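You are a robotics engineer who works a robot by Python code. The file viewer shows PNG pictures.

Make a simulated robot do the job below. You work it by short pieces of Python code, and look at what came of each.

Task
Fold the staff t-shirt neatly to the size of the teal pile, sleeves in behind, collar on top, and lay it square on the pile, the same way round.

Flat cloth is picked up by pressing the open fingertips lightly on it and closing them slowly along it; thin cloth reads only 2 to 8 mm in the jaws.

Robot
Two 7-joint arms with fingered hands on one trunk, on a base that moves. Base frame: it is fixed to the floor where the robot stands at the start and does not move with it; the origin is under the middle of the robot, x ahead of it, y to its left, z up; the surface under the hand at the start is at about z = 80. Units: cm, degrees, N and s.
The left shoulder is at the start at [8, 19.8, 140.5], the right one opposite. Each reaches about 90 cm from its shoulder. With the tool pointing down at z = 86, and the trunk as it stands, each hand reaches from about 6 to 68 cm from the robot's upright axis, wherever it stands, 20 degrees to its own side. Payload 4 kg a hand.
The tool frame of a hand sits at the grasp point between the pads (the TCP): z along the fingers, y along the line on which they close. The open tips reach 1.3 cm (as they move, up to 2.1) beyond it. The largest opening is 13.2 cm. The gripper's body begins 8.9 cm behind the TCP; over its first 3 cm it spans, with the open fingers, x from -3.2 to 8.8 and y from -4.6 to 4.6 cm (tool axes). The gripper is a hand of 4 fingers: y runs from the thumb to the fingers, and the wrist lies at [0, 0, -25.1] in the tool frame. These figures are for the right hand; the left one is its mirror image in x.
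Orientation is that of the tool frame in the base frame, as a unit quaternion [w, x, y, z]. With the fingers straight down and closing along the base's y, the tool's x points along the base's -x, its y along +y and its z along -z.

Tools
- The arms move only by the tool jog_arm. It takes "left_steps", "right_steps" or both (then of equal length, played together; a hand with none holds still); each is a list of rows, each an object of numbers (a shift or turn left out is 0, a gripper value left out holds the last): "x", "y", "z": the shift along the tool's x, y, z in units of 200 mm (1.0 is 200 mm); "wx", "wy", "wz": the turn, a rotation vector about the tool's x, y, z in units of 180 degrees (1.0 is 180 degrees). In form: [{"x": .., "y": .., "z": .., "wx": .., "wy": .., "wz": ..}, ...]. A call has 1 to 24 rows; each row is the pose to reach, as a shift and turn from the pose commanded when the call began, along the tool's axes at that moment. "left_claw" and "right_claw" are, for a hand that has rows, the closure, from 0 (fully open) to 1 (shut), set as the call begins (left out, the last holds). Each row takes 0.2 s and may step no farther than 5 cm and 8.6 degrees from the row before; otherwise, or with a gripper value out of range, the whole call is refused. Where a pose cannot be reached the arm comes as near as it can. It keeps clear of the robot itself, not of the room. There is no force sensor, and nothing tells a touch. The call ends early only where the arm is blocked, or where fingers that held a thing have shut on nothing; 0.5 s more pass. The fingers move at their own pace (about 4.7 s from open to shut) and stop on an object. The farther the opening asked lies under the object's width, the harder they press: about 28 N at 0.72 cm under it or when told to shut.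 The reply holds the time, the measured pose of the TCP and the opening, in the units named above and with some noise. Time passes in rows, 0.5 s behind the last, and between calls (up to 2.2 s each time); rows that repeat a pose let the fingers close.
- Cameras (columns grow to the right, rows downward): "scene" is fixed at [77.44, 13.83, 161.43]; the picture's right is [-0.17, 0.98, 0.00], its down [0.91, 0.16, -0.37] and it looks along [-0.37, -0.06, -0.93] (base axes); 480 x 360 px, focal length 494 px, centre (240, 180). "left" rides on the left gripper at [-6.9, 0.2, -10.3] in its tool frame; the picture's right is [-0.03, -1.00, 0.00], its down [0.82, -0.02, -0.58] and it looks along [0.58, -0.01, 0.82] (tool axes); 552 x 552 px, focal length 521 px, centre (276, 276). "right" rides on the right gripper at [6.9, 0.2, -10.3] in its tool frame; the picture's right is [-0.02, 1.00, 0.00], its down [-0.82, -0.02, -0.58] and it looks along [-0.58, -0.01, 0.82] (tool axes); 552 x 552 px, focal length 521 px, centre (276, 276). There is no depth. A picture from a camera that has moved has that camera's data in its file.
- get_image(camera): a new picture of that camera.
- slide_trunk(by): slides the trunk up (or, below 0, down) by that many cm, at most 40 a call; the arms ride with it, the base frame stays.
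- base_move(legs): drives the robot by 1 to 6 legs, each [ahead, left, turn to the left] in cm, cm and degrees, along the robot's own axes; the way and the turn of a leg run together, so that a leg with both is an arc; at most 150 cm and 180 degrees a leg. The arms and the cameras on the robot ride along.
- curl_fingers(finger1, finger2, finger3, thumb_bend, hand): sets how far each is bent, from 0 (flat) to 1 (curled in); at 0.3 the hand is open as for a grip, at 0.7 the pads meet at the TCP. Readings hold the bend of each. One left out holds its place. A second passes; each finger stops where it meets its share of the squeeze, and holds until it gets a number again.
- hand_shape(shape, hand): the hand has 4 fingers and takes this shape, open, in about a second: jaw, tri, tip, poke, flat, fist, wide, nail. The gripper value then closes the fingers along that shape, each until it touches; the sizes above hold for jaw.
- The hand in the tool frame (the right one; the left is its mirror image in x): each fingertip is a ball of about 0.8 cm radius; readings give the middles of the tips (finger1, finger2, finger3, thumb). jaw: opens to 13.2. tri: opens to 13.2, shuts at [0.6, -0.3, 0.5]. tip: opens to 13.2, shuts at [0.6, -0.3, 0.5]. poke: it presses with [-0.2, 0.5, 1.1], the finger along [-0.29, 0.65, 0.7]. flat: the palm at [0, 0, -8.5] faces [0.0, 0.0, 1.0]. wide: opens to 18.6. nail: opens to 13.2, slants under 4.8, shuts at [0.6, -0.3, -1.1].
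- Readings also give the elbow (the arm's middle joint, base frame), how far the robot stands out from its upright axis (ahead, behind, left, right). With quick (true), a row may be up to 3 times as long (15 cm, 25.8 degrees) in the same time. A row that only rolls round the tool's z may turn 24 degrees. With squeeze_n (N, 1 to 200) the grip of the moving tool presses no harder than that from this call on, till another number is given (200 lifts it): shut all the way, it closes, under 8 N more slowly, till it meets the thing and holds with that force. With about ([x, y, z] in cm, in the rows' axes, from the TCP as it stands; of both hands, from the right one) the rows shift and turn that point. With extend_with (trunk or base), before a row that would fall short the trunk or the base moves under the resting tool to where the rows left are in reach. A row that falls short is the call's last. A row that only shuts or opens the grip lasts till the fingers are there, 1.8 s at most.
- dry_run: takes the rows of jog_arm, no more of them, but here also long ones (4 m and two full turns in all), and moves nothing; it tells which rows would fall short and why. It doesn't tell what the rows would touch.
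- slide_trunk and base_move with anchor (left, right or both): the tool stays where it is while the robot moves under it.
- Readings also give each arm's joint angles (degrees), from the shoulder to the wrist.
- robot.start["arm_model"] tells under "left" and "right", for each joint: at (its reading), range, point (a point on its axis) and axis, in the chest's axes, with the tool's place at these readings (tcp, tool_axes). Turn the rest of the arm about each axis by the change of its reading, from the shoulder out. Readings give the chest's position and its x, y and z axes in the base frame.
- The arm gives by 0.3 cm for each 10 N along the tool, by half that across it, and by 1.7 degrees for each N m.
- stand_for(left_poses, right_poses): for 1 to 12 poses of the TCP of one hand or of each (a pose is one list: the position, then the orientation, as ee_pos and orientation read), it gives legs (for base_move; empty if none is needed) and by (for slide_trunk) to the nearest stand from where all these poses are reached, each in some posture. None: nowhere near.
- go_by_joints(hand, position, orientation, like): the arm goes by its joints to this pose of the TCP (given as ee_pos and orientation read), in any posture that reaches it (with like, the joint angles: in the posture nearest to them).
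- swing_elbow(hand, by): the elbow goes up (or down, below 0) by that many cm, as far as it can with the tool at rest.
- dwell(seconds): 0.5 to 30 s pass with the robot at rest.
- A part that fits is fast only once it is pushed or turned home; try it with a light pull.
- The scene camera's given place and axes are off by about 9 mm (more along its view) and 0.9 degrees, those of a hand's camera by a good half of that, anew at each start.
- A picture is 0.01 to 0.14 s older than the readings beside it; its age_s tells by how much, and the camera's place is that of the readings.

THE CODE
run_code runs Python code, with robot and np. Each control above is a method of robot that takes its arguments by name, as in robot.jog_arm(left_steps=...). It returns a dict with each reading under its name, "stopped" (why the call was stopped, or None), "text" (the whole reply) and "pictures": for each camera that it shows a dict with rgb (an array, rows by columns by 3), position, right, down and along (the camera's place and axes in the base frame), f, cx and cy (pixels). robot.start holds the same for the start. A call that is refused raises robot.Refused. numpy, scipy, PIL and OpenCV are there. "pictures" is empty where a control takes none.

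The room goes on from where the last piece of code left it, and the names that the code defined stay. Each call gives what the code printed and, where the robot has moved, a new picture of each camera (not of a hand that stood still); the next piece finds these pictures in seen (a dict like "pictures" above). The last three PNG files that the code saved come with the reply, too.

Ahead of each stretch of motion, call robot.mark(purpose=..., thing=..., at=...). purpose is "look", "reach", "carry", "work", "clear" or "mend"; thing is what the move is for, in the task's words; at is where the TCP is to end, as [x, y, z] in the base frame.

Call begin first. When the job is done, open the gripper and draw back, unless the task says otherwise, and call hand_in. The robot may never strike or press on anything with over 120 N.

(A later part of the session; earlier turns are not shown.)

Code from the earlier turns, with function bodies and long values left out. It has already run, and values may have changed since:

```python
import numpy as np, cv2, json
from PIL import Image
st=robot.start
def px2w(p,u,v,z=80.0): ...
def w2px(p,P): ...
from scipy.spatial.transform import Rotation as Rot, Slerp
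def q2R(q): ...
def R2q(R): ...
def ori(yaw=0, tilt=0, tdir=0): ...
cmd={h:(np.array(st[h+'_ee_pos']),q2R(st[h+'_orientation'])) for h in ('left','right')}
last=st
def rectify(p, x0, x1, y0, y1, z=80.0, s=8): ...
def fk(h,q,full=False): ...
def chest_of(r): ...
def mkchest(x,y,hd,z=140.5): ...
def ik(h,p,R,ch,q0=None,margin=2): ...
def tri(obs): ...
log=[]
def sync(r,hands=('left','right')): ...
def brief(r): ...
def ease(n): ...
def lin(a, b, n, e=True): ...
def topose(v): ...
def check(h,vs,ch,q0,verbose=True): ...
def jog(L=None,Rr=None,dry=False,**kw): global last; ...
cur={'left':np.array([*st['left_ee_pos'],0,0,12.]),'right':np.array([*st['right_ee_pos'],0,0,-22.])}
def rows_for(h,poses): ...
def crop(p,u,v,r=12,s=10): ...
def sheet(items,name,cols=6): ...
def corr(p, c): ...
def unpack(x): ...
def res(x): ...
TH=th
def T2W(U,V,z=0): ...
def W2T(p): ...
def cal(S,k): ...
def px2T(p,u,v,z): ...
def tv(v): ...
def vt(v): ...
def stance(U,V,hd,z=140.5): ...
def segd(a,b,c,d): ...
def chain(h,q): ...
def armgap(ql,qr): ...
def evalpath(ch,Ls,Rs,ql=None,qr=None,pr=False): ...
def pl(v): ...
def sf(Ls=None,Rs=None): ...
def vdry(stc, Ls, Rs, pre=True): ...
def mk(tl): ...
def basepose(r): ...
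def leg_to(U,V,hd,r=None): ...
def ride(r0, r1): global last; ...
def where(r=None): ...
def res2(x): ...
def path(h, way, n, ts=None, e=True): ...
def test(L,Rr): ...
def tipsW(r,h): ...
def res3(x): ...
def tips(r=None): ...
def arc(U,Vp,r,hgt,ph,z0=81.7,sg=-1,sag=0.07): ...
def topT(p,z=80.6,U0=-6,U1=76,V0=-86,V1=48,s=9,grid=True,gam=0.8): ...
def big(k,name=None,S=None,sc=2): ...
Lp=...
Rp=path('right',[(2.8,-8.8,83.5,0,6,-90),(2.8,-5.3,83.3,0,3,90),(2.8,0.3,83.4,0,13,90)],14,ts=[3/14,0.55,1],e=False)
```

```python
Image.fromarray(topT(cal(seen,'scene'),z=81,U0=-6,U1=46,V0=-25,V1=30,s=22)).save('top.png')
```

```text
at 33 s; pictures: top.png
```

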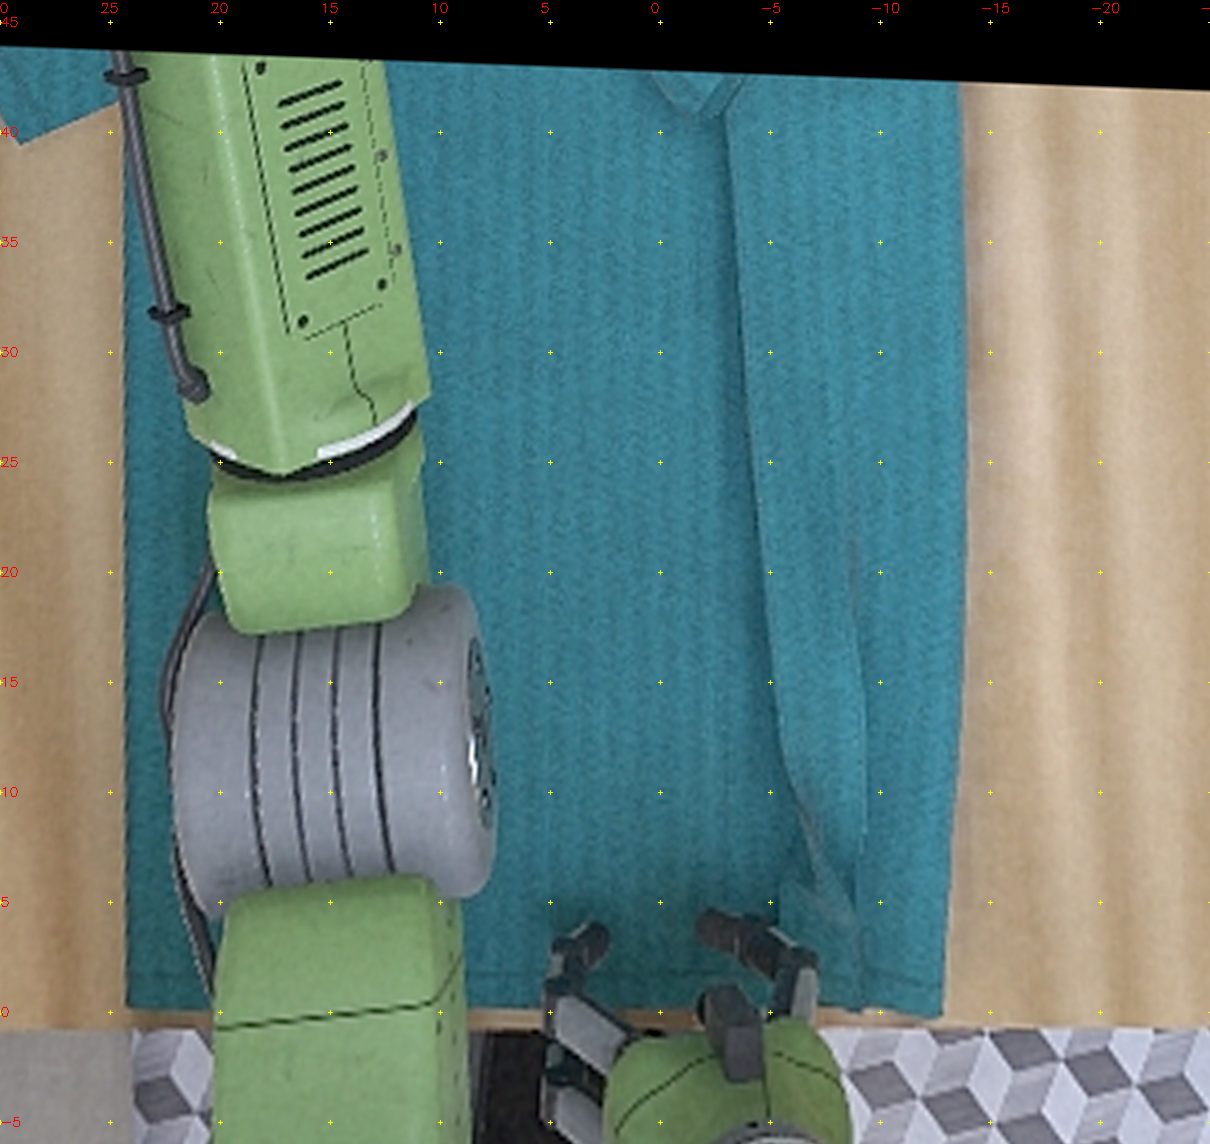

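```python
robot.mark(purpose='clear',thing='draw back from the folded right side',at=T2W(36,0,100).round(1).tolist())
Lp=path('left',[(49,11,90,180,0,0),(37,1,99,178,5,0)],11,ts=[0.35,1])
Rp=path('right',[(2.8,-0.8,85.5,0,9,90),(2.8,-7,88,0,0,0)],11,ts=[0.3,1])
if test(Lp,Rp):
    r=jog(Lp,Rp); where()
    G=dict(r['pictures']); print(G.keys())
```

```text
left max step 3.08 1.1; right max step 1.07 1.5; ik 2.14 0.0 gap 14.3
left hand would fall short: row 9, 10, 11 (row 9: the arm would meet the robot's body; short by 0.5 cm and 0.0 degrees; the last pose is in reach with the trunk moved by 10.0 cm; with extend_with the robot looks for a place from which the rows are in reach)
at 33 s; pictures: scene
```

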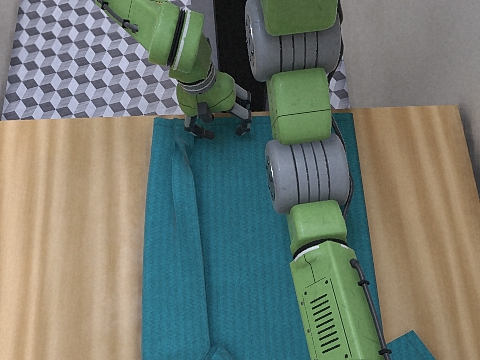

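```python
Lp=path('left',[(49,11,88.5,180,2,0),(40,1,95,178,8,0)],10,ts=[0.35,1])
Rp=path('right',[(2.8,-1.2,85.5,0,9,90),(2.8,-8,88,0,2,90)],10,ts=[0.3,1])
if test(Lp,Rp):
    r=jog(Lp,Rp); where()
    G={k:robot.get_image(camera=k)['pictures'][k] for k in ('scene','left','right')}
    big('left',S=G); big('right',S=G); Image.fromarray(topT(cal(G,'left'),z=81,U0=30,U1=75,V0=-25,V1=25,s=22)).save('top.png')
```

```text
left max step 2.79 1.4; right max step 1.26 1.4; ik 0.0 0.0 gap 14.8
every row is in reach
t 35.6 stand [-11.8  -0.1] -41.6 z 129.69 stopped None
left [39.9   0.9  95.13] cmd [ 40.   1.  95. 178.   8.   0.] oerr 0.2 w 3.72 q [25.2, -41.0, 81.9, 81.7, 112.8, 153.2, 38.7]
right [ 2.84 -7.96 88.06] cmd [ 2.8 -8.  88.   0.   2.  90. ] oerr 0.3 w 3.72 q [-68.7, -44.8, 58.9, 103.2, 114.0, 157.5, 49.9]
at 36 s; pictures: scene, right, left, left_big.png, right_big.png, top.png
```

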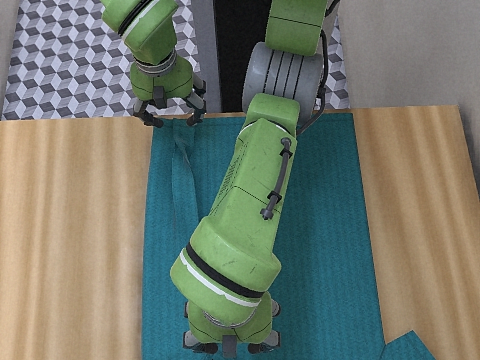

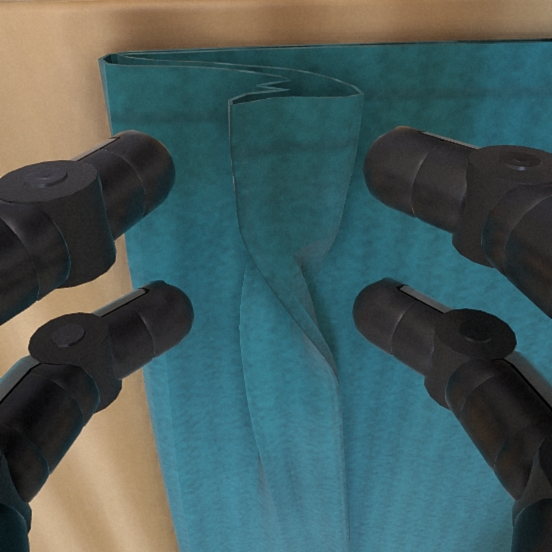

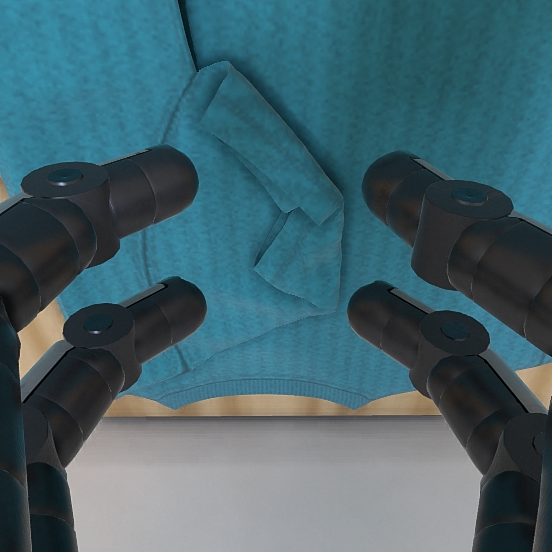

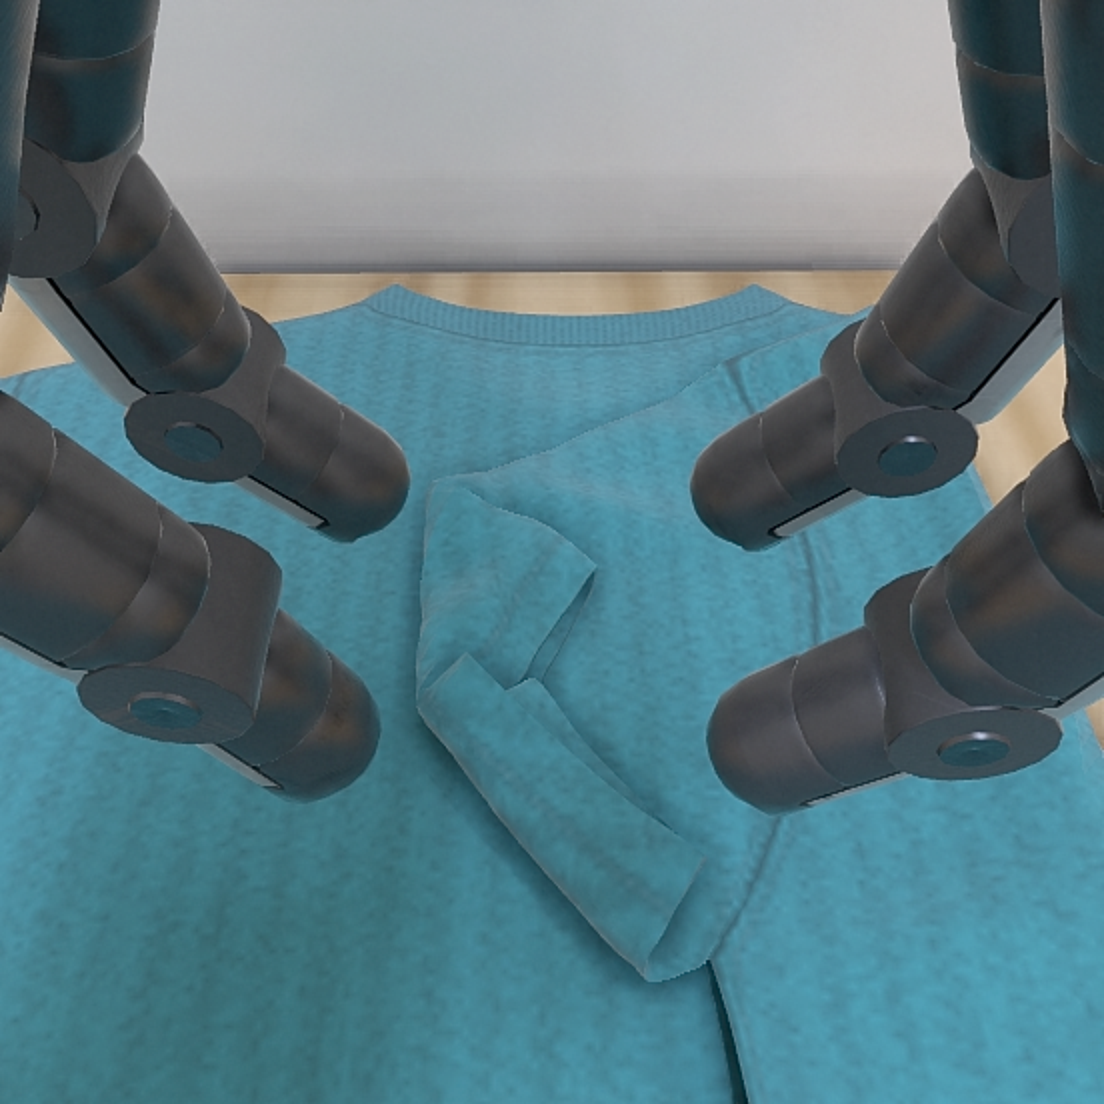

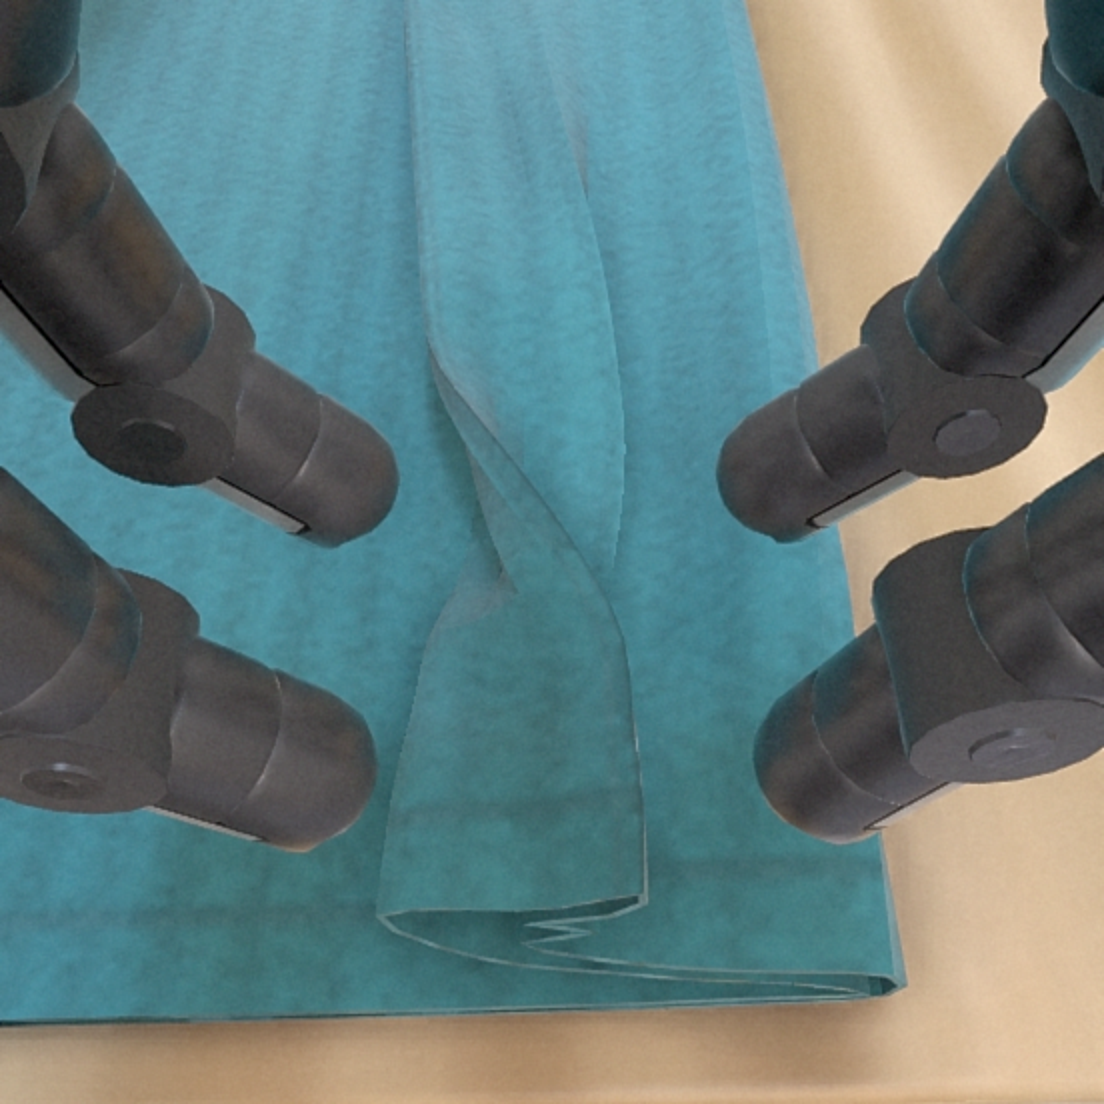

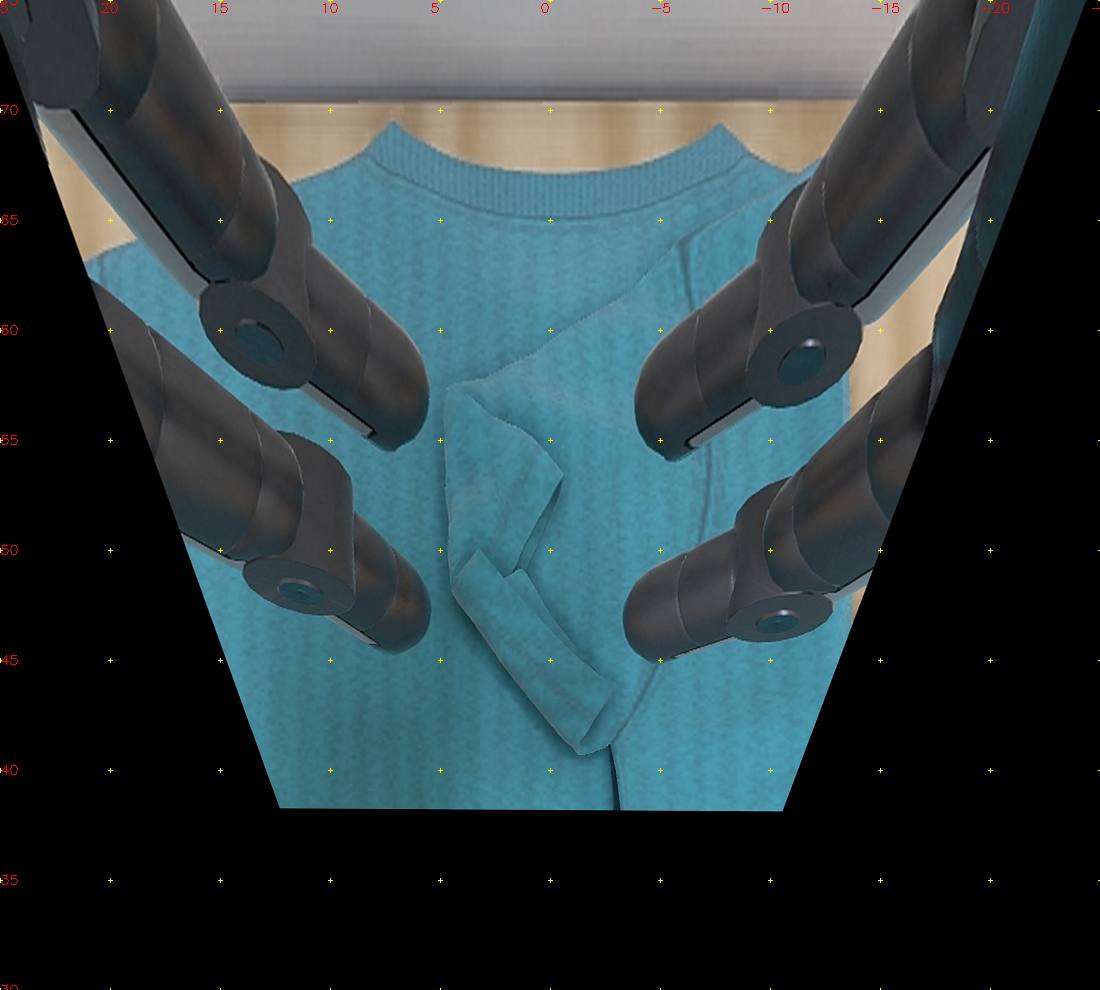

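```python
def rel(v,a,b):
    # table-frame pose v held at stand a, as it is when the robot stands at b
    d=np.radians(b[2]-a[2]); x,y=v[0]-a[0],v[1]-a[1]; c,s_=np.cos(d),np.sin(d)
    return (b[0]+c*x-s_*y,b[1]+s_*x+c*y,v[2],v[3]+b[2]-a[2],v[4],v[5]+b[2]-a[2])
def stand(r=None):
    x,y,h=basepose(r or last); return (*W2T([x,y]),h-TH,(r or last)['chest position'][2])
for U0 in (-24,-27):
    C1=(U0,4,0,129.6)
    Ls=[(2,21.7,87,90,0,0),(2,21.7,81.5,90,0,0),(10,21.7,90,90,10,0),(17,21.7,97,90,18,0),(24,21.7,104,90,22,0)]
    Rs=[(a[0],-9.5,*a[2:]) for a in Ls]
    ch=stance(*C1); print(evalpath(ch,Ls,Rs,ql=np.array([0,-55,65,100,125,140,-80.]),qr=np.array([0,-55,65,100,125,140,-80.]),pr=True))
C2=(-5,4,0,129.6)
Ls=[(43,21.7,104,90,22,0),(50,21.7,98,90,15,0),(57,21.7,91,90,10,0),(64.3,21.7,83.5,90,8,0),(66,21.7,83.5,90,10,0)]
Rs=[(a[0],-9.5,*a[2:]) for a in Ls]
print(evalpath(stance(*C2),Ls,Rs,ql=np.array([0,-10,75,60,125,140,-80.]),qr=np.array([0,-10,75,60,125,140,-80.]),pr=True))
print(px2T(cal(seen,'scene'),352.5,113,80.6),stand())
```

```text
[ -6. -60.  58. 114. 122. 146. -52.] 0.0 [-19. -56.  56. 113. 119. 149. -42.] 0.0 31.2
[ -6. -54.  46. 112. 132. 132. -42.] 0.0 [-19. -50.  44. 112. 130. 134. -31.] 0.0 31.2
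[ -5. -51.  61. 109. 125. 140. -49.] 0.0 [-16. -48.  60. 108. 121. 142. -41.] 0.0 31.2
[ -5. -44.  72. 101. 121. 145. -54.] 0.0 [-14. -42.  72. 100. 117. 146. -47.] 0.0 31.2
[ -4. -31.  84.  83. 116. 150. -59.] 0.0 [-12. -30.  83.  82. 113. 151. -54.] 0.0 31.2
(np.float64(0.0), np.float64(0.0), np.float64(31.2))
[ -6. -55.  61. 106. 120. 148. -55.] 0.0 [-17. -52.  60. 106. 118. 151. -46.] 0.0 31.2
[ -6. -49.  49. 106. 130. 134. -44.] 0.0 [-17. -46.  47. 106. 129. 136. -35.] 0.0 31.2
[ -5. -45.  62. 102. 124. 141. -51.] 0.0 [-14. -43.  61. 102. 121. 143. -43.] 0.0 31.2
[ -4. -37.  71.  94. 121. 145. -54.] 0.0 [-12. -35.  71.  94. 117. 146. -48.] 0.0 31.2
[ -3. -22.  80.  78. 117. 150. -59.] 0.0 [-11. -21.  79.  77. 114. 150. -54.] 0.0 31.2
(np.float64(0.0), np.float64(0.0), np.float64(31.2))
[ -4. -30.  82.  84. 115. 152. -61.] 0.0 [-12. -28.  82.  83. 111. 153. -55.] 0.0 31.2
[ -3.  -8.  66.  68. 122. 144. -55.] 0.0 [ -9.  -6.  65.  68. 120. 145. -50.] 0.0 31.2
[ -2.  14.  45.  53. 134. 128. -43.] 0.0 [ -7.  15.  44.  53. 133. 128. -39.] 0.0 31.2
[ -2.  42.  16.  33. 149. 100. -29.] 0.0 [ -6.  43.  15.  33. 149.  99. -24.] 0.0 31.2
[ -2.  46.  12.  31. 151.  95. -26.] 0.0 [ -6.  48.  10.  30. 151.  94. -22.] 0.0 31.2
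(np.float64(0.0), np.float64(0.0), np.float64(31.2))
[-0.1 24.4 80.6] (np.float64(-11.813961261853448), np.float64(-0.07970883137044993), np.float64(-41.576569887573484), 129.69)
at 36 s; pictures: none, as the robot has not moved
```

```python
C1=(-24,4,0); A=stand()[:3]
Lg=rel((2.2,21.3,87,90,0,0),C1,A); Rg=rel((2.4,-9.5,87,90,0,0),C1,A); print(np.round(Lg,1),np.round(Rg,1))
Lp=path('left',[Lg],20); Rp=path('right',[Rg],20)
if test(Lp,Rp):
    robot.mark(purpose='reach',thing='hem corners of the staff t-shirt',at=T2W(2,-9.5,81.5).round(1).tolist())
    r=jog(Lp,Rp,left_claw=0.773); where()
    if not r['stopped']:
        r0=last; r=robot.base_move(legs=[leg_to(*C1)]); ride(r0,r); where()
```

```text
[ 19.3  -4.5  87.   48.4   0.  -41.6] [ -1.  -27.7  87.   48.4   0.  -41.6]
left max step 1.43 8.1; right max step 1.25 3.0; ik 0.0 0.0 gap 19.2
left hand would fall short: row 4, 5, 6, 7, 8, 9, 10, 11, 12, 13, 14, 15, 16, 17, 18, 19, 20 (row 4: the arm would meet the robot's body; short by 0.5 cm and 3.0 degrees; another posture of the arm reaches the last pose; with extend_with the robot looks for a place from which the rows are in reach)
at 36 s; pictures: scene
```

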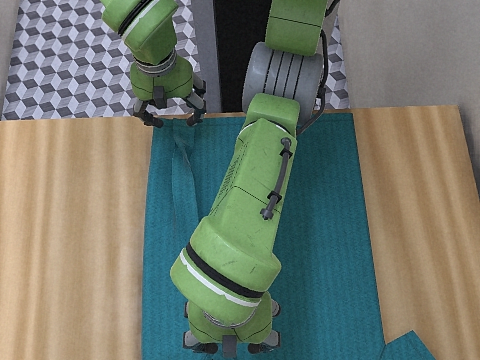

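```python
Lp=path('left',[(32,-7,90.5,115,4,-20),Lg],20,ts=[0.48,1]); Rp=path('right',[Rg],20)
if test(Lp,Rp):
    robot.mark(purpose='reach',thing='hem corners of the staff t-shirt',at=T2W(2,-9.5,81.5).round(1).tolist())
    r=jog(Lp,Rp,left_claw=0.773); where()
    if not r['stopped']:
        r0=last; r=robot.base_move(legs=[leg_to(*C1)]); ride(r0,r); where()
```

```text
left max step 1.53 8.1; right max step 1.25 3.0; ik 0.0 0.0 gap 19.1
every row is in reach
STOPPED clock: 37.8
left_ee_pos: [69.24, 3.82, 91.82]
left_orientation: [-0.012, 0.955, -0.294, 0.045]
left_gripper_width: 2.94
left_shape: jaw
left_bend: [0.61, 0.61, 0.61, 0.61]
left_fingertips: [[-1.83, 2.35, 0.53], [1.76, 2.41, 0.53], [1.76, -2.32, 0.56], [-1.83, -2.35, 0.47]]
left_joint angles: [10.4, -41.2, 74.2, 87.3, 112.8, 154.3, 8.3]
left_elbow: [40.2, 13.0, 104.6]
right_ee_pos: [38.76, -11.39, 87.7]
right_orientation: [0.0, -0.25, 0.968, 0.014]
right_gripper_width: 3.72
right_shape: jaw
right_bend: [0.59, 0.58, 0.59, 0.59]
right_fingertips: [[1.79, 2.63, 0.46], [-1.8, 2.8, 0.5], [-1.74, -2.67, 0.52], [1.79, -2.66, 0.52]]
right_joint angles: [-54.6, -57.1, 64.4, 106.1, 121.0, 148.8, 26.3]
right_elbow: [12.3, -24.7, 104.1]
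left joints allow a turn about the tool's z of: [0.0, -170.0]
right joints allow a turn about the tool's z of: [150.0, -200.0]
trunk travel left (down, up): [-70.3, 13.7]
robot x, y, heading: [22.78, 0.21, -29.1]
stands out: [42.0, 28.0, 32.0, 40.0]
chest position: [22.61, 0.03, 129.36]
chest axes: [[0.8726, -0.4885, -0.0007], [0.4885, 0.8726, -0.0003], [0.0008, -0.0001, 1.0]]
stopped in row 9 (right hand): the arm was blocked; the commanded pose is now the measured one
t 37.8 stand [-11.8  -0.1] -41.6 z 129.36 stopped stopped in row 9 (right hand): the arm was blocked; the commanded pose is now the measured one
left [34.57 -6.34 91.82] cmd [ 19.27  -4.52  87.    48.42   0.   167.66] oerr 85.2 w 2.94 q [10.4, -41.2, 74.2, 87.3, 112.8, 154.3, 8.3]
right [  1.54 -14.69  87.7 ] cmd [ -1.02 -27.7   87.    48.42   0.   -12.34] oerr 31.8 w 3.72 q [-54.6, -57.1, 64.4, 106.1, 121.0, 148.8, 26.3]
at 38 s; pictures: scene, right, left
```

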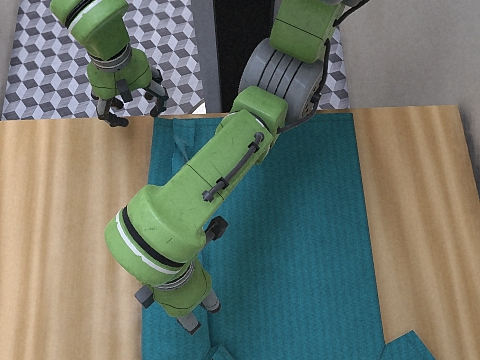

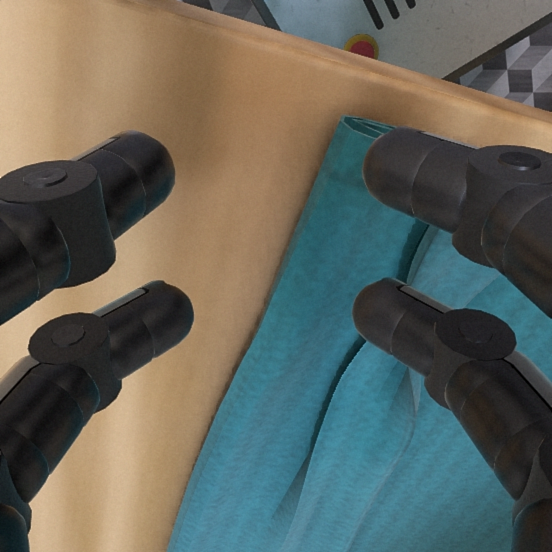

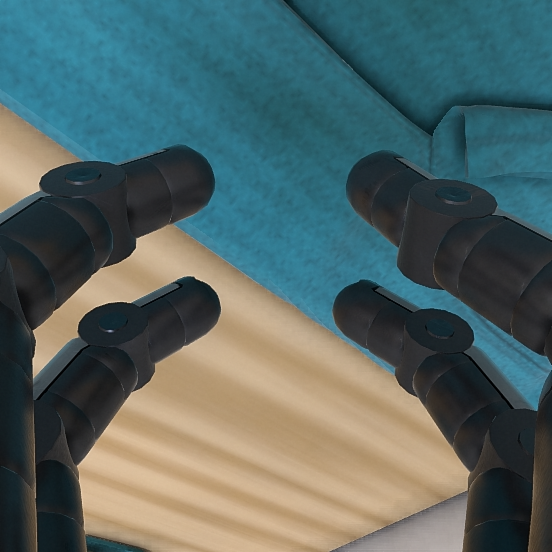

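```python
def resync(r=None):
    r=r or last; sync(r)
    for h in ('left','right'):
        R=cmd[h][1]; z=R.apply([0,0,1]); tilt=np.degrees(np.arccos(np.clip(-z[2],-1,1))); td=np.degrees(np.arctan2(z[1],z[0]))
        ax=np.array([np.sin(np.radians(td)),-np.cos(np.radians(td)),0]); R0=Rot.from_rotvec(-ax*np.radians(tilt))*R
        y=R0.apply([0,1,0]); yaw=np.degrees(np.arctan2(y[1],y[0]))-90
        ref=cur[h][3]; yaw=ref+((yaw-ref+180)%360-180)
        cur[h]=np.array([*cmd[h][0],yaw,tilt,td])
resync(); where()
for h in ('left','right'):
    p,R,pts=fk(h,last[h+'_joint angles'],True); print(h,pts.round(1).tolist(),p.round(1))
for i in (5,6,7,8): print(vt(Lp[i]).round(1),vt(Rp[i]).round(1))
print('right alone'); test(None,path('right',[Rg],12))
print('left alone'); test(path('left',[Lg],14),None)
print('left roll'); v=vt(cur['left']); test(path('left',[(v[0],v[1],v[2],v[3]-30,v[4],v[5])],5),None)
print('left down/right'); test(path('left',[(33,-11,88,100,2,-20),Lg],14),None)
```

```text
t 37.8 stand [-11.8  -0.1] -41.6 z 129.36 stopped stopped in row 9 (right hand): the arm was blocked; the commanded pose is now the measured one
left [34.57 -6.34 91.82] cmd [ 34.57  -6.34  91.82 133.44   5.34 -14.52] oerr 0.0 w 2.94 q [10.4, -41.2, 74.2, 87.3, 112.8, 154.3, 8.3]
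right [  1.54 -14.69  87.7 ] cmd [  1.54 -14.69  87.7   16.63   1.6   92.15] oerr 0.0 w 3.72 q [-54.6, -57.1, 64.4, 106.1, 121.0, 148.8, 26.3]
left [[7.8, 19.7, 10.0], [7.9, 19.7, 0.0], [-3.0, 17.7, -12.6], [9.0, 19.9, -24.7], [19.1, 21.8, -22.9], [36.7, 25.0, -12.4], [37.2, 25.3, -19.4]] [ 38.8  26.1 -37.4]
right [[7.8, -19.8, 10.0], [7.9, -19.8, 0.0], [-0.3, -31.3, -9.1], [3.0, -26.6, -25.3], [9.0, -18.1, -24.7], [20.1, -2.6, -16.5], [19.9, -2.5, -23.5]] [ 19.6  -2.1 -41.6]
[ 35.9  -5.1  92.4 143.9   5.7 -11.8] [  1.8 -13.1  87.7  12.5   1.5  90. ]
[ 34.9  -6.   91.9 136.4   5.3 -14.5] [  1.6 -14.2  87.7  15.3   1.4  90. ]
[ 33.8  -6.7  91.4 128.5   4.8 -17. ] [  1.4 -15.4  87.6  18.2   1.2  90. ]
[ 32.7  -7.   90.8 120.5   4.3 -19.1] [  1.1 -16.6  87.6  21.2   1.1  90. ]
right alone
right max step 1.38 3.3; ik 0 0.0 gap 24.7
every row is in reach
left alone
left max step 1.44 7.6; ik 0.0 0 gap 20.5
every row is in reach
left roll
left max step 0.0 7.4; ik 0.0 0 gap 24.1
every row is in reach
left down/right
left max step 2.19 8.3; ik 0.0 0 gap 20.5
every row is in reach
at 38 s; pictures: scene
```

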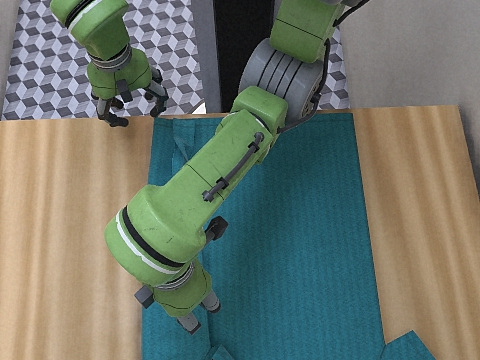

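```python
C1=(-28,5.5,0); A=stand()[:3]
Lg=rel((2.2,21.3,87,90,0,0),C1,A); Rg=rel((2.4,-9.5,87,90,0,0),C1,A); print(np.round(Lg,1),np.round(Rg,1))
Lp=path('left',[(30.5,-11.5,88.5,95,2,-20),Lg],15); Rp=path('right',[Rg],15)
if test(Lp,Rp):
    r=jog(Lp,Rp); where()
    if not r['stopped']:
        r0=last; r=robot.base_move(legs=[leg_to(*C1)]); ride(r0,r); where()
```

```text
[ 21.3  -8.3  87.   48.4   0.  -41.6] [  1.  -31.5  87.   48.4   0.  -41.6]
left max step 1.38 7.1; right max step 1.4 2.7; ik 0.0 0.0 gap 24.4
every row is in reach
STOPPED clock: 38.8
left_ee_pos: [69.14, 3.17, 91.44]
left_orientation: [-0.013, 0.945, -0.325, 0.04]
left_gripper_width: 2.94
left_shape: jaw
left_bend: [0.61, 0.61, 0.61, 0.61]
left_fingertips: [[-1.83, 2.35, 0.53], [1.76, 2.41, 0.53], [1.76, -2.32, 0.56], [-1.83, -2.35, 0.47]]
left_joint angles: [9.2, -40.7, 74.1, 86.2, 113.5, 153.6, 6.4]
left_elbow: [40.3, 12.9, 104.6]
right_ee_pos: [38.79, -12.1, 87.62]
right_orientation: [-0.001, -0.261, 0.965, 0.016]
right_gripper_width: 3.72
right_shape: jaw
right_bend: [0.59, 0.58, 0.59, 0.59]
right_fingertips: [[1.79, 2.63, 0.46], [-1.8, 2.8, 0.5], [-1.74, -2.67, 0.52], [1.79, -2.66, 0.52]]
right_joint angles: [-52.5, -57.9, 64.7, 106.2, 121.7, 148.2, 23.5]
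right_elbow: [11.9, -24.5, 104.2]
left joints allow a turn about the tool's z of: [0.0, -170.0]
right joints allow a turn about the tool's z of: [160.0, -200.0]
trunk travel left (down, up): [-70.3, 13.7]
robot x, y, heading: [22.78, 0.21, -29.1]
stands out: [43.0, 28.0, 32.0, 40.0]
chest position: [22.59, 0.03, 129.36]
chest axes: [[0.8726, -0.4885, -0.0006], [0.4885, 0.8726, -0.0002], [0.0006, -0.0001, 1.0]]
stopped in row 3 (left hand): the arm was blocked; the commanded pose is now the measured one
t 38.8 stand [-11.8  -0.1] -41.6 z 129.36 stopped stopped in row 3 (left hand): the arm was blocked; the commanded pose is now the measured one
left [34.33 -6.96 91.44] cmd [ 21.28  -8.31  87.    48.42   0.   -19.46] oerr 81.4 w 2.94 q [9.2, -40.7, 74.1, 86.2, 113.5, 153.6, 6.4]
right [  1.42 -15.39  87.62] cmd [  0.99 -31.48  87.    48.42   0.   -12.34] oerr 30.5 w 3.72 q [-52.5, -57.9, 64.7, 106.2, 121.7, 148.2, 23.5]
at 39 s; pictures: scene, right, left
```

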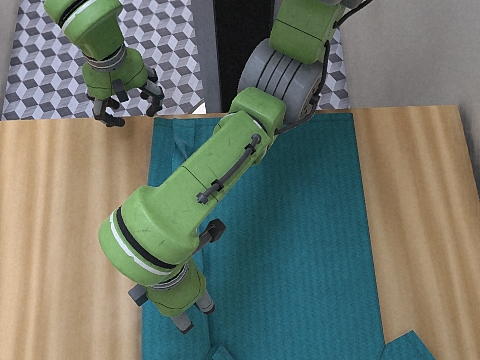

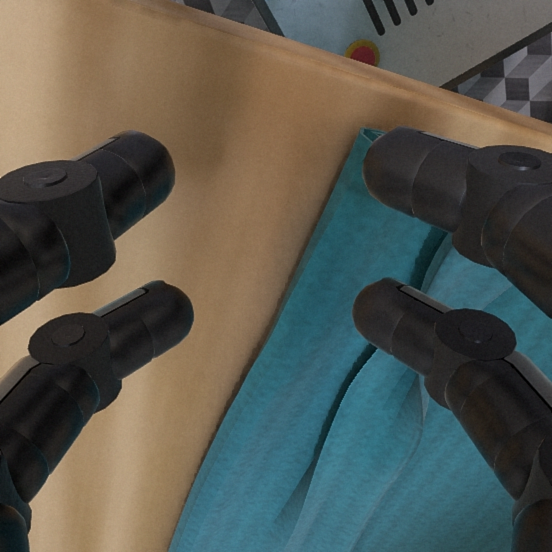

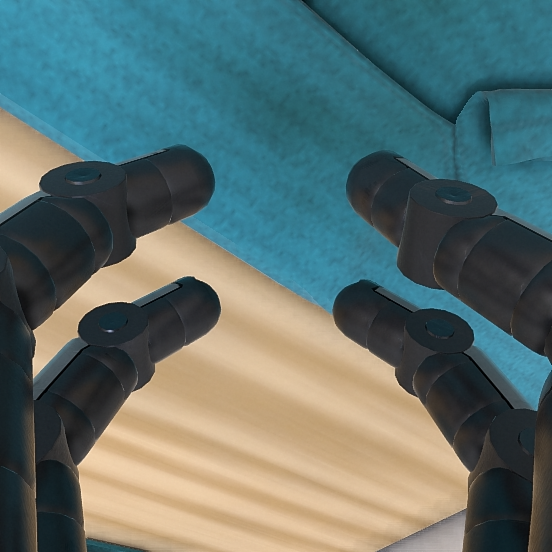

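```python
resync()
def camgap(h,q):
    p,R,pts=fk(h,q,True); c=p+R@np.array([-6.9 if h=='left' else 6.9,0.2,-10.3])
    t=np.linspace(0,1,50)[:,None]; F=pts[3]+(pts[5]-pts[3])*t
    return round(float(np.linalg.norm(F-c,axis=1).min()),1)
for r in [st]+log: print(r['clock'],r['left_joint angles'],camgap('left',r['left_joint angles']),fk('left',r['left_joint angles'],True)[2][2].round(1),r['right_joint angles'],camgap('right',r['right_joint angles']))
im=Image.fromarray((255*(seen['scene']['rgb']/255.)**0.6).astype(np.uint8)); im.resize((1440,1080),Image.BICUBIC).save('scene_big.png')
v=vt(cur['left'])
for d in (-10,-25,-60,10): print(d,end=' '); test(path('left',[(v[0],v[1],v[2],v[3]+d,v[4],v[5])],10),None)
```

```text
0.0 [10.3, -38.6, 71.4, 82.7, 113.8, 155.2, -166.5] 16.4 [ -2.4  17.9 -13.1] [-16.1, -49.7, 89.4, 72.8, 120.2, 147.5, 46.4] 12.7
6.0 [-3.1, 4.6, 79.5, 42.3, 102.1, 165.3, 27.2] 11.5 [  9.2  19.7 -16.7] [7.4, 5.6, 79.8, 39.8, 106.2, 160.9, 31.9] 11.7
8.6 [-3.1, 4.7, 79.2, 42.3, 102.2, 165.2, 27.2] 11.5 [  9.3  19.7 -16.7] [7.4, 5.8, 79.8, 39.6, 106.2, 161.0, 31.9] 11.7
10.5 [-3.1, 4.6, 77.9, 43.8, 102.1, 165.3, 27.1] 11.5 [  9.2  19.7 -16.7] [7.5, 5.8, 78.2, 41.4, 105.7, 161.5, 31.3] 11.7
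14.2 [-3.5, 46.1, 12.4, 35.6, 140.7, 109.4, 99.6] 16.1 [ 20.   19.  -11.6] [-39.8, -57.5, 65.0, 101.6, 126.2, 139.9, 34.3] 13.0
15.9 [-3.1, 53.2, 3.0, 29.0, 146.8, 98.5, 104.8] 16.3 [ 21.3  19.  -10. ] [-39.1, -52.7, 56.0, 101.2, 132.3, 131.5, 39.5] 13.8
18.4 [-1.6, 44.6, 9.6, 35.9, 144.0, 104.9, 100.0] 16.2 [ 19.7  19.4 -11.9] [-44.9, -51.8, 54.9, 102.0, 131.9, 132.0, 45.0] 13.8
24.9 [17.2, 7.9, 66.8, 41.6, 111.8, 157.3, 45.9] 12.3 [ 10.1  20.4 -16.6] [-60.7, -52.9, 63.8, 101.0, 121.5, 146.1, 50.6] 12.9
29.2 [46.2, -1.0, 44.1, 61.4, 157.3, 132.3, 43.4] 13.6 [  7.7  19.5 -16.8] [-74.9, -45.6, 61.3, 92.4, 113.3, 147.5, 61.2] 13.3
33.0 [47.9, -2.4, 49.7, 58.1, 134.6, 134.0, 35.2] 13.6 [  7.4  19.2 -16.8] [-75.9, -34.3, 43.5, 103.5, 142.1, 132.9, 79.0] 14.5
35.6 [25.2, -41.0, 81.9, 81.7, 112.8, 153.2, 38.7] 12.2 [ -2.1  15.  -12.7] [-68.7, -44.8, 58.9, 103.2, 114.0, 157.5, 49.9] 12.4
37.8 [10.4, -41.2, 74.2, 87.3, 112.8, 154.3, 8.3] 12.1 [ -3.   17.7 -12.6] [-54.6, -57.1, 64.4, 106.1, 121.0, 148.8, 26.3] 12.3
38.8 [9.2, -40.7, 74.1, 86.2, 113.5, 153.6, 6.4] 12.2 [ -2.9  18.  -12.7] [-52.5, -57.9, 64.7, 106.2, 121.7, 148.2, 23.5] 12.4
-10 left max step 0.0 1.2; ik 0.0 0 gap 24.6
every row is in reach
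-25 left max step 0.0 3.1; ik 0.0 0 gap 24.6
every row is in reach
-60 left max step 0.0 7.4; ik 0.0 0 gap 24.6
every row is in reach
10 left max step 0.0 1.2; ik 0.0 0 gap 24.6
every row is in reach
at 39 s; pictures: scene, scene_big.png
```

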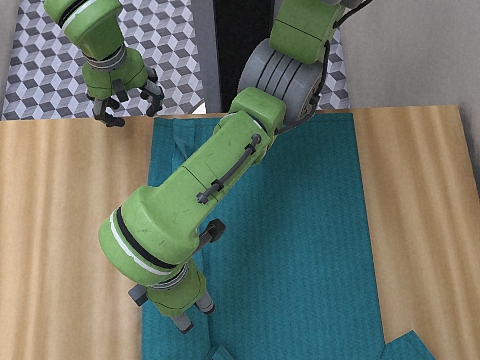

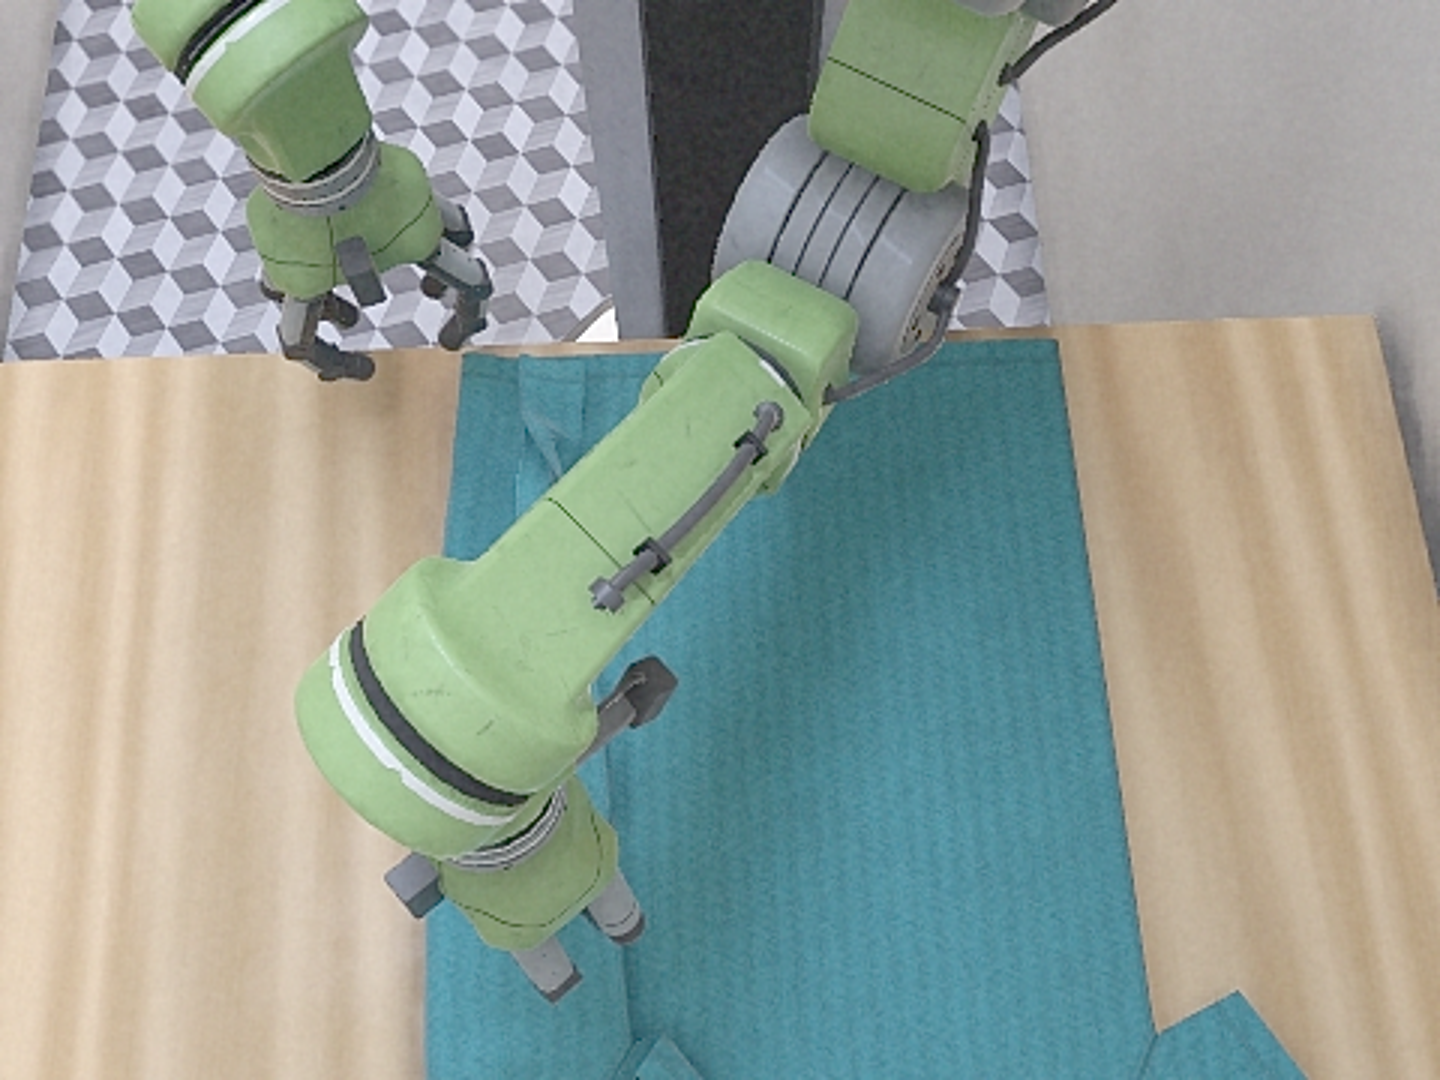

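```python
def links(L,Rr):
    ch=chest_of(last); o=[]
    for h,X in (('left',L),('right',Rr)):
        if X is None: continue
        q=np.array(last[h+'_joint angles']); ps=[]
        for v in X: q,_,_=ik(h,*topose(v),ch,q,margin=0.5); ps.append(fk(h,q,True)[2][2][:2].round(1).tolist())
        print(h,'link end',ps[::2])
C1=(-31,6,0); A=stand()[:3]
def c1(x,y,z,yaw,t=0,td=0): return rel((x+C1[0],y+C1[1],z,yaw,t,td),C1,A)
Lg=c1(33.2,15.3,87,90); Rg=c1(33.4,-15.5,87,90)
Lp=path('left',[c1(42.5,23,88.5,166,4,20),c1(41.5,16.5,87.3,130,2,20),Lg],18,ts=[0.22,0.6,1],e=False); Rp=path('right',[Rg],18)
links(Lp,Rp)
if test(Lp,Rp):
    robot.mark(purpose='reach',thing='hem corners of the staff t-shirt',at=T2W(2,-9.5,81.5).round(1).tolist())
    r=jog(Lp,Rp)
    if r['stopped']: resync()
    where()
    if not r['stopped']:
        r0=last; r=robot.base_move(legs=[leg_to(*C1)]); ride(r0,r); where()
```

```text
left link end [[-2.1, 18.3], [-0.8, 18.8], [-0.3, 19.3], [-0.3, 19.8], [-0.7, 20.3], [-1.4, 20.8], [-2.4, 21.1], [-3.6, 21.5], [-5.0, 22.0]]
right link end [[-1.2, -30.8], [-2.1, -30.3], [-3.2, -29.4], [-4.3, -28.2], [-5.2, -26.9], [-5.8, -25.5], [-6.1, -24.2], [-6.2, -23.2], [-6.2, -22.4]]
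left max step 1.6 6.3; right max step 1.28 2.1; ik 0.0 0.0 gap 24.8
every row is in reach
t 43.6 stand [-11.8  -0.1] -41.6 z 129.37 stopped None
left [ 23.18 -10.65  86.97] cmd [  23.18  -10.67   87.     48.42    0.   -160.39] oerr 0.3 w 2.94 q [-9.8, -57.0, 78.2, 87.3, 127.4, 138.4, -42.9]
right [  2.81 -33.84  87.09] cmd [  2.89 -33.84  87.    48.42   0.   -12.34] oerr 0.4 w 3.72 q [-9.5, -56.1, 77.6, 87.5, 126.3, 139.6, -43.9]
t 46.2 stand [-31.    6.2] -0.5 z 129.37 stopped None
left [ 2.29 21.27 86.89] cmd [   2.29   21.27   86.89   89.48    0.   -119.34] oerr 0.3 w 2.94 q [-9.7, -56.8, 78.3, 86.9, 127.3, 138.6, -43.1]
right [ 2.13 -9.62 87.04] cmd [ 2.13 -9.62 87.04 89.48  0.   28.72] oerr 0.4 w 3.72 q [-9.5, -56.1, 77.6, 87.5, 126.3, 139.6, -43.9]
at 46 s; pictures: scene, right, left
```

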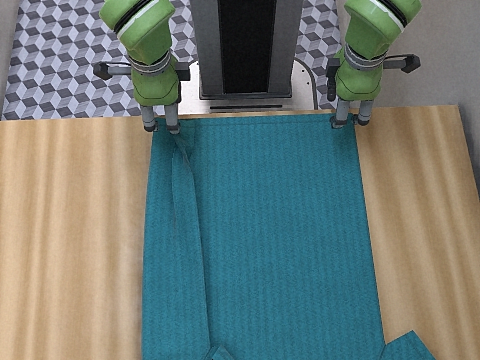

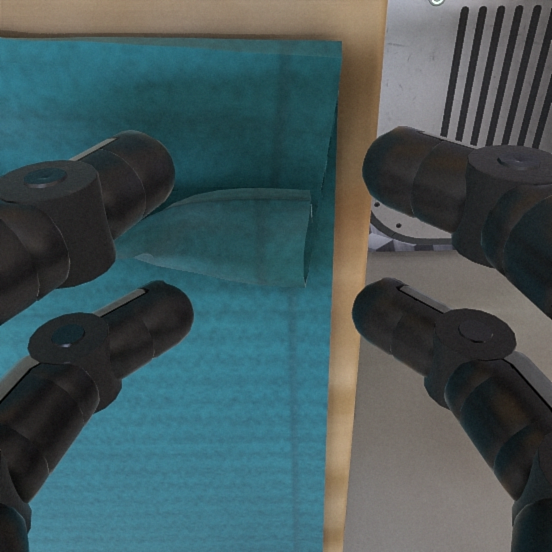

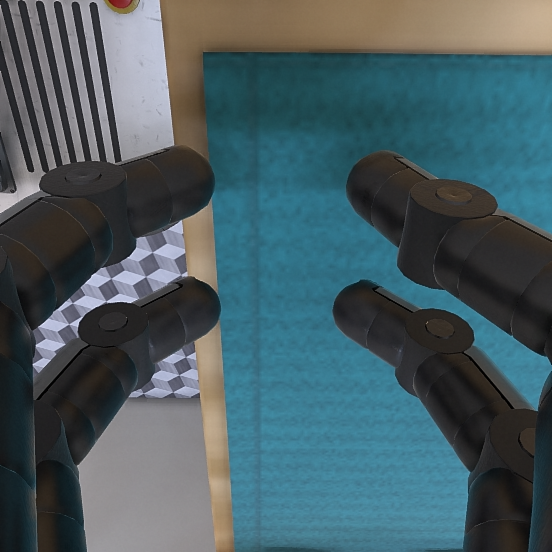

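```python
R_=cal(seen,'right'); L_=cal(seen,'left')
print('R corner',px2T(R_,342,42,81.0),'hem',px2T(R_,331,300,80.5),'edge',px2T(R_,387,0,80.2),px2T(R_,366,260,80.2),'cuff',px2T(R_,312,190,81.3),px2T(R_,305,287,81.0),'fold',px2T(R_,0,38,81))
print('L corner',px2T(L_,203,52,80.5),'hem',px2T(L_,222,400,80.5),'edge',px2T(L_,159,0,80.2),px2T(L_,200,400,80.2),'side',px2T(L_,552,57,80.5))
big('right')
```

```text
R corner [  0.3 -12.6  81. ] hem [ 0.3 -3.3 80.5] edge [ -1.  -13.5  80.2] [-1.  -4.9 80.2] cuff [ 1.1 -8.3 81.3] [ 1.3 -4.3 81. ] fold [  9.7 -13.   81. ]
L corner [ 0.  24.4 80.5] hem [-0.1  8.7 80.5] edge [-1.2 25.8 80.2] [-1.2  8.3 80.2] side [10.6 24.5 80.5]
at 46 s; pictures: right_big.png
```

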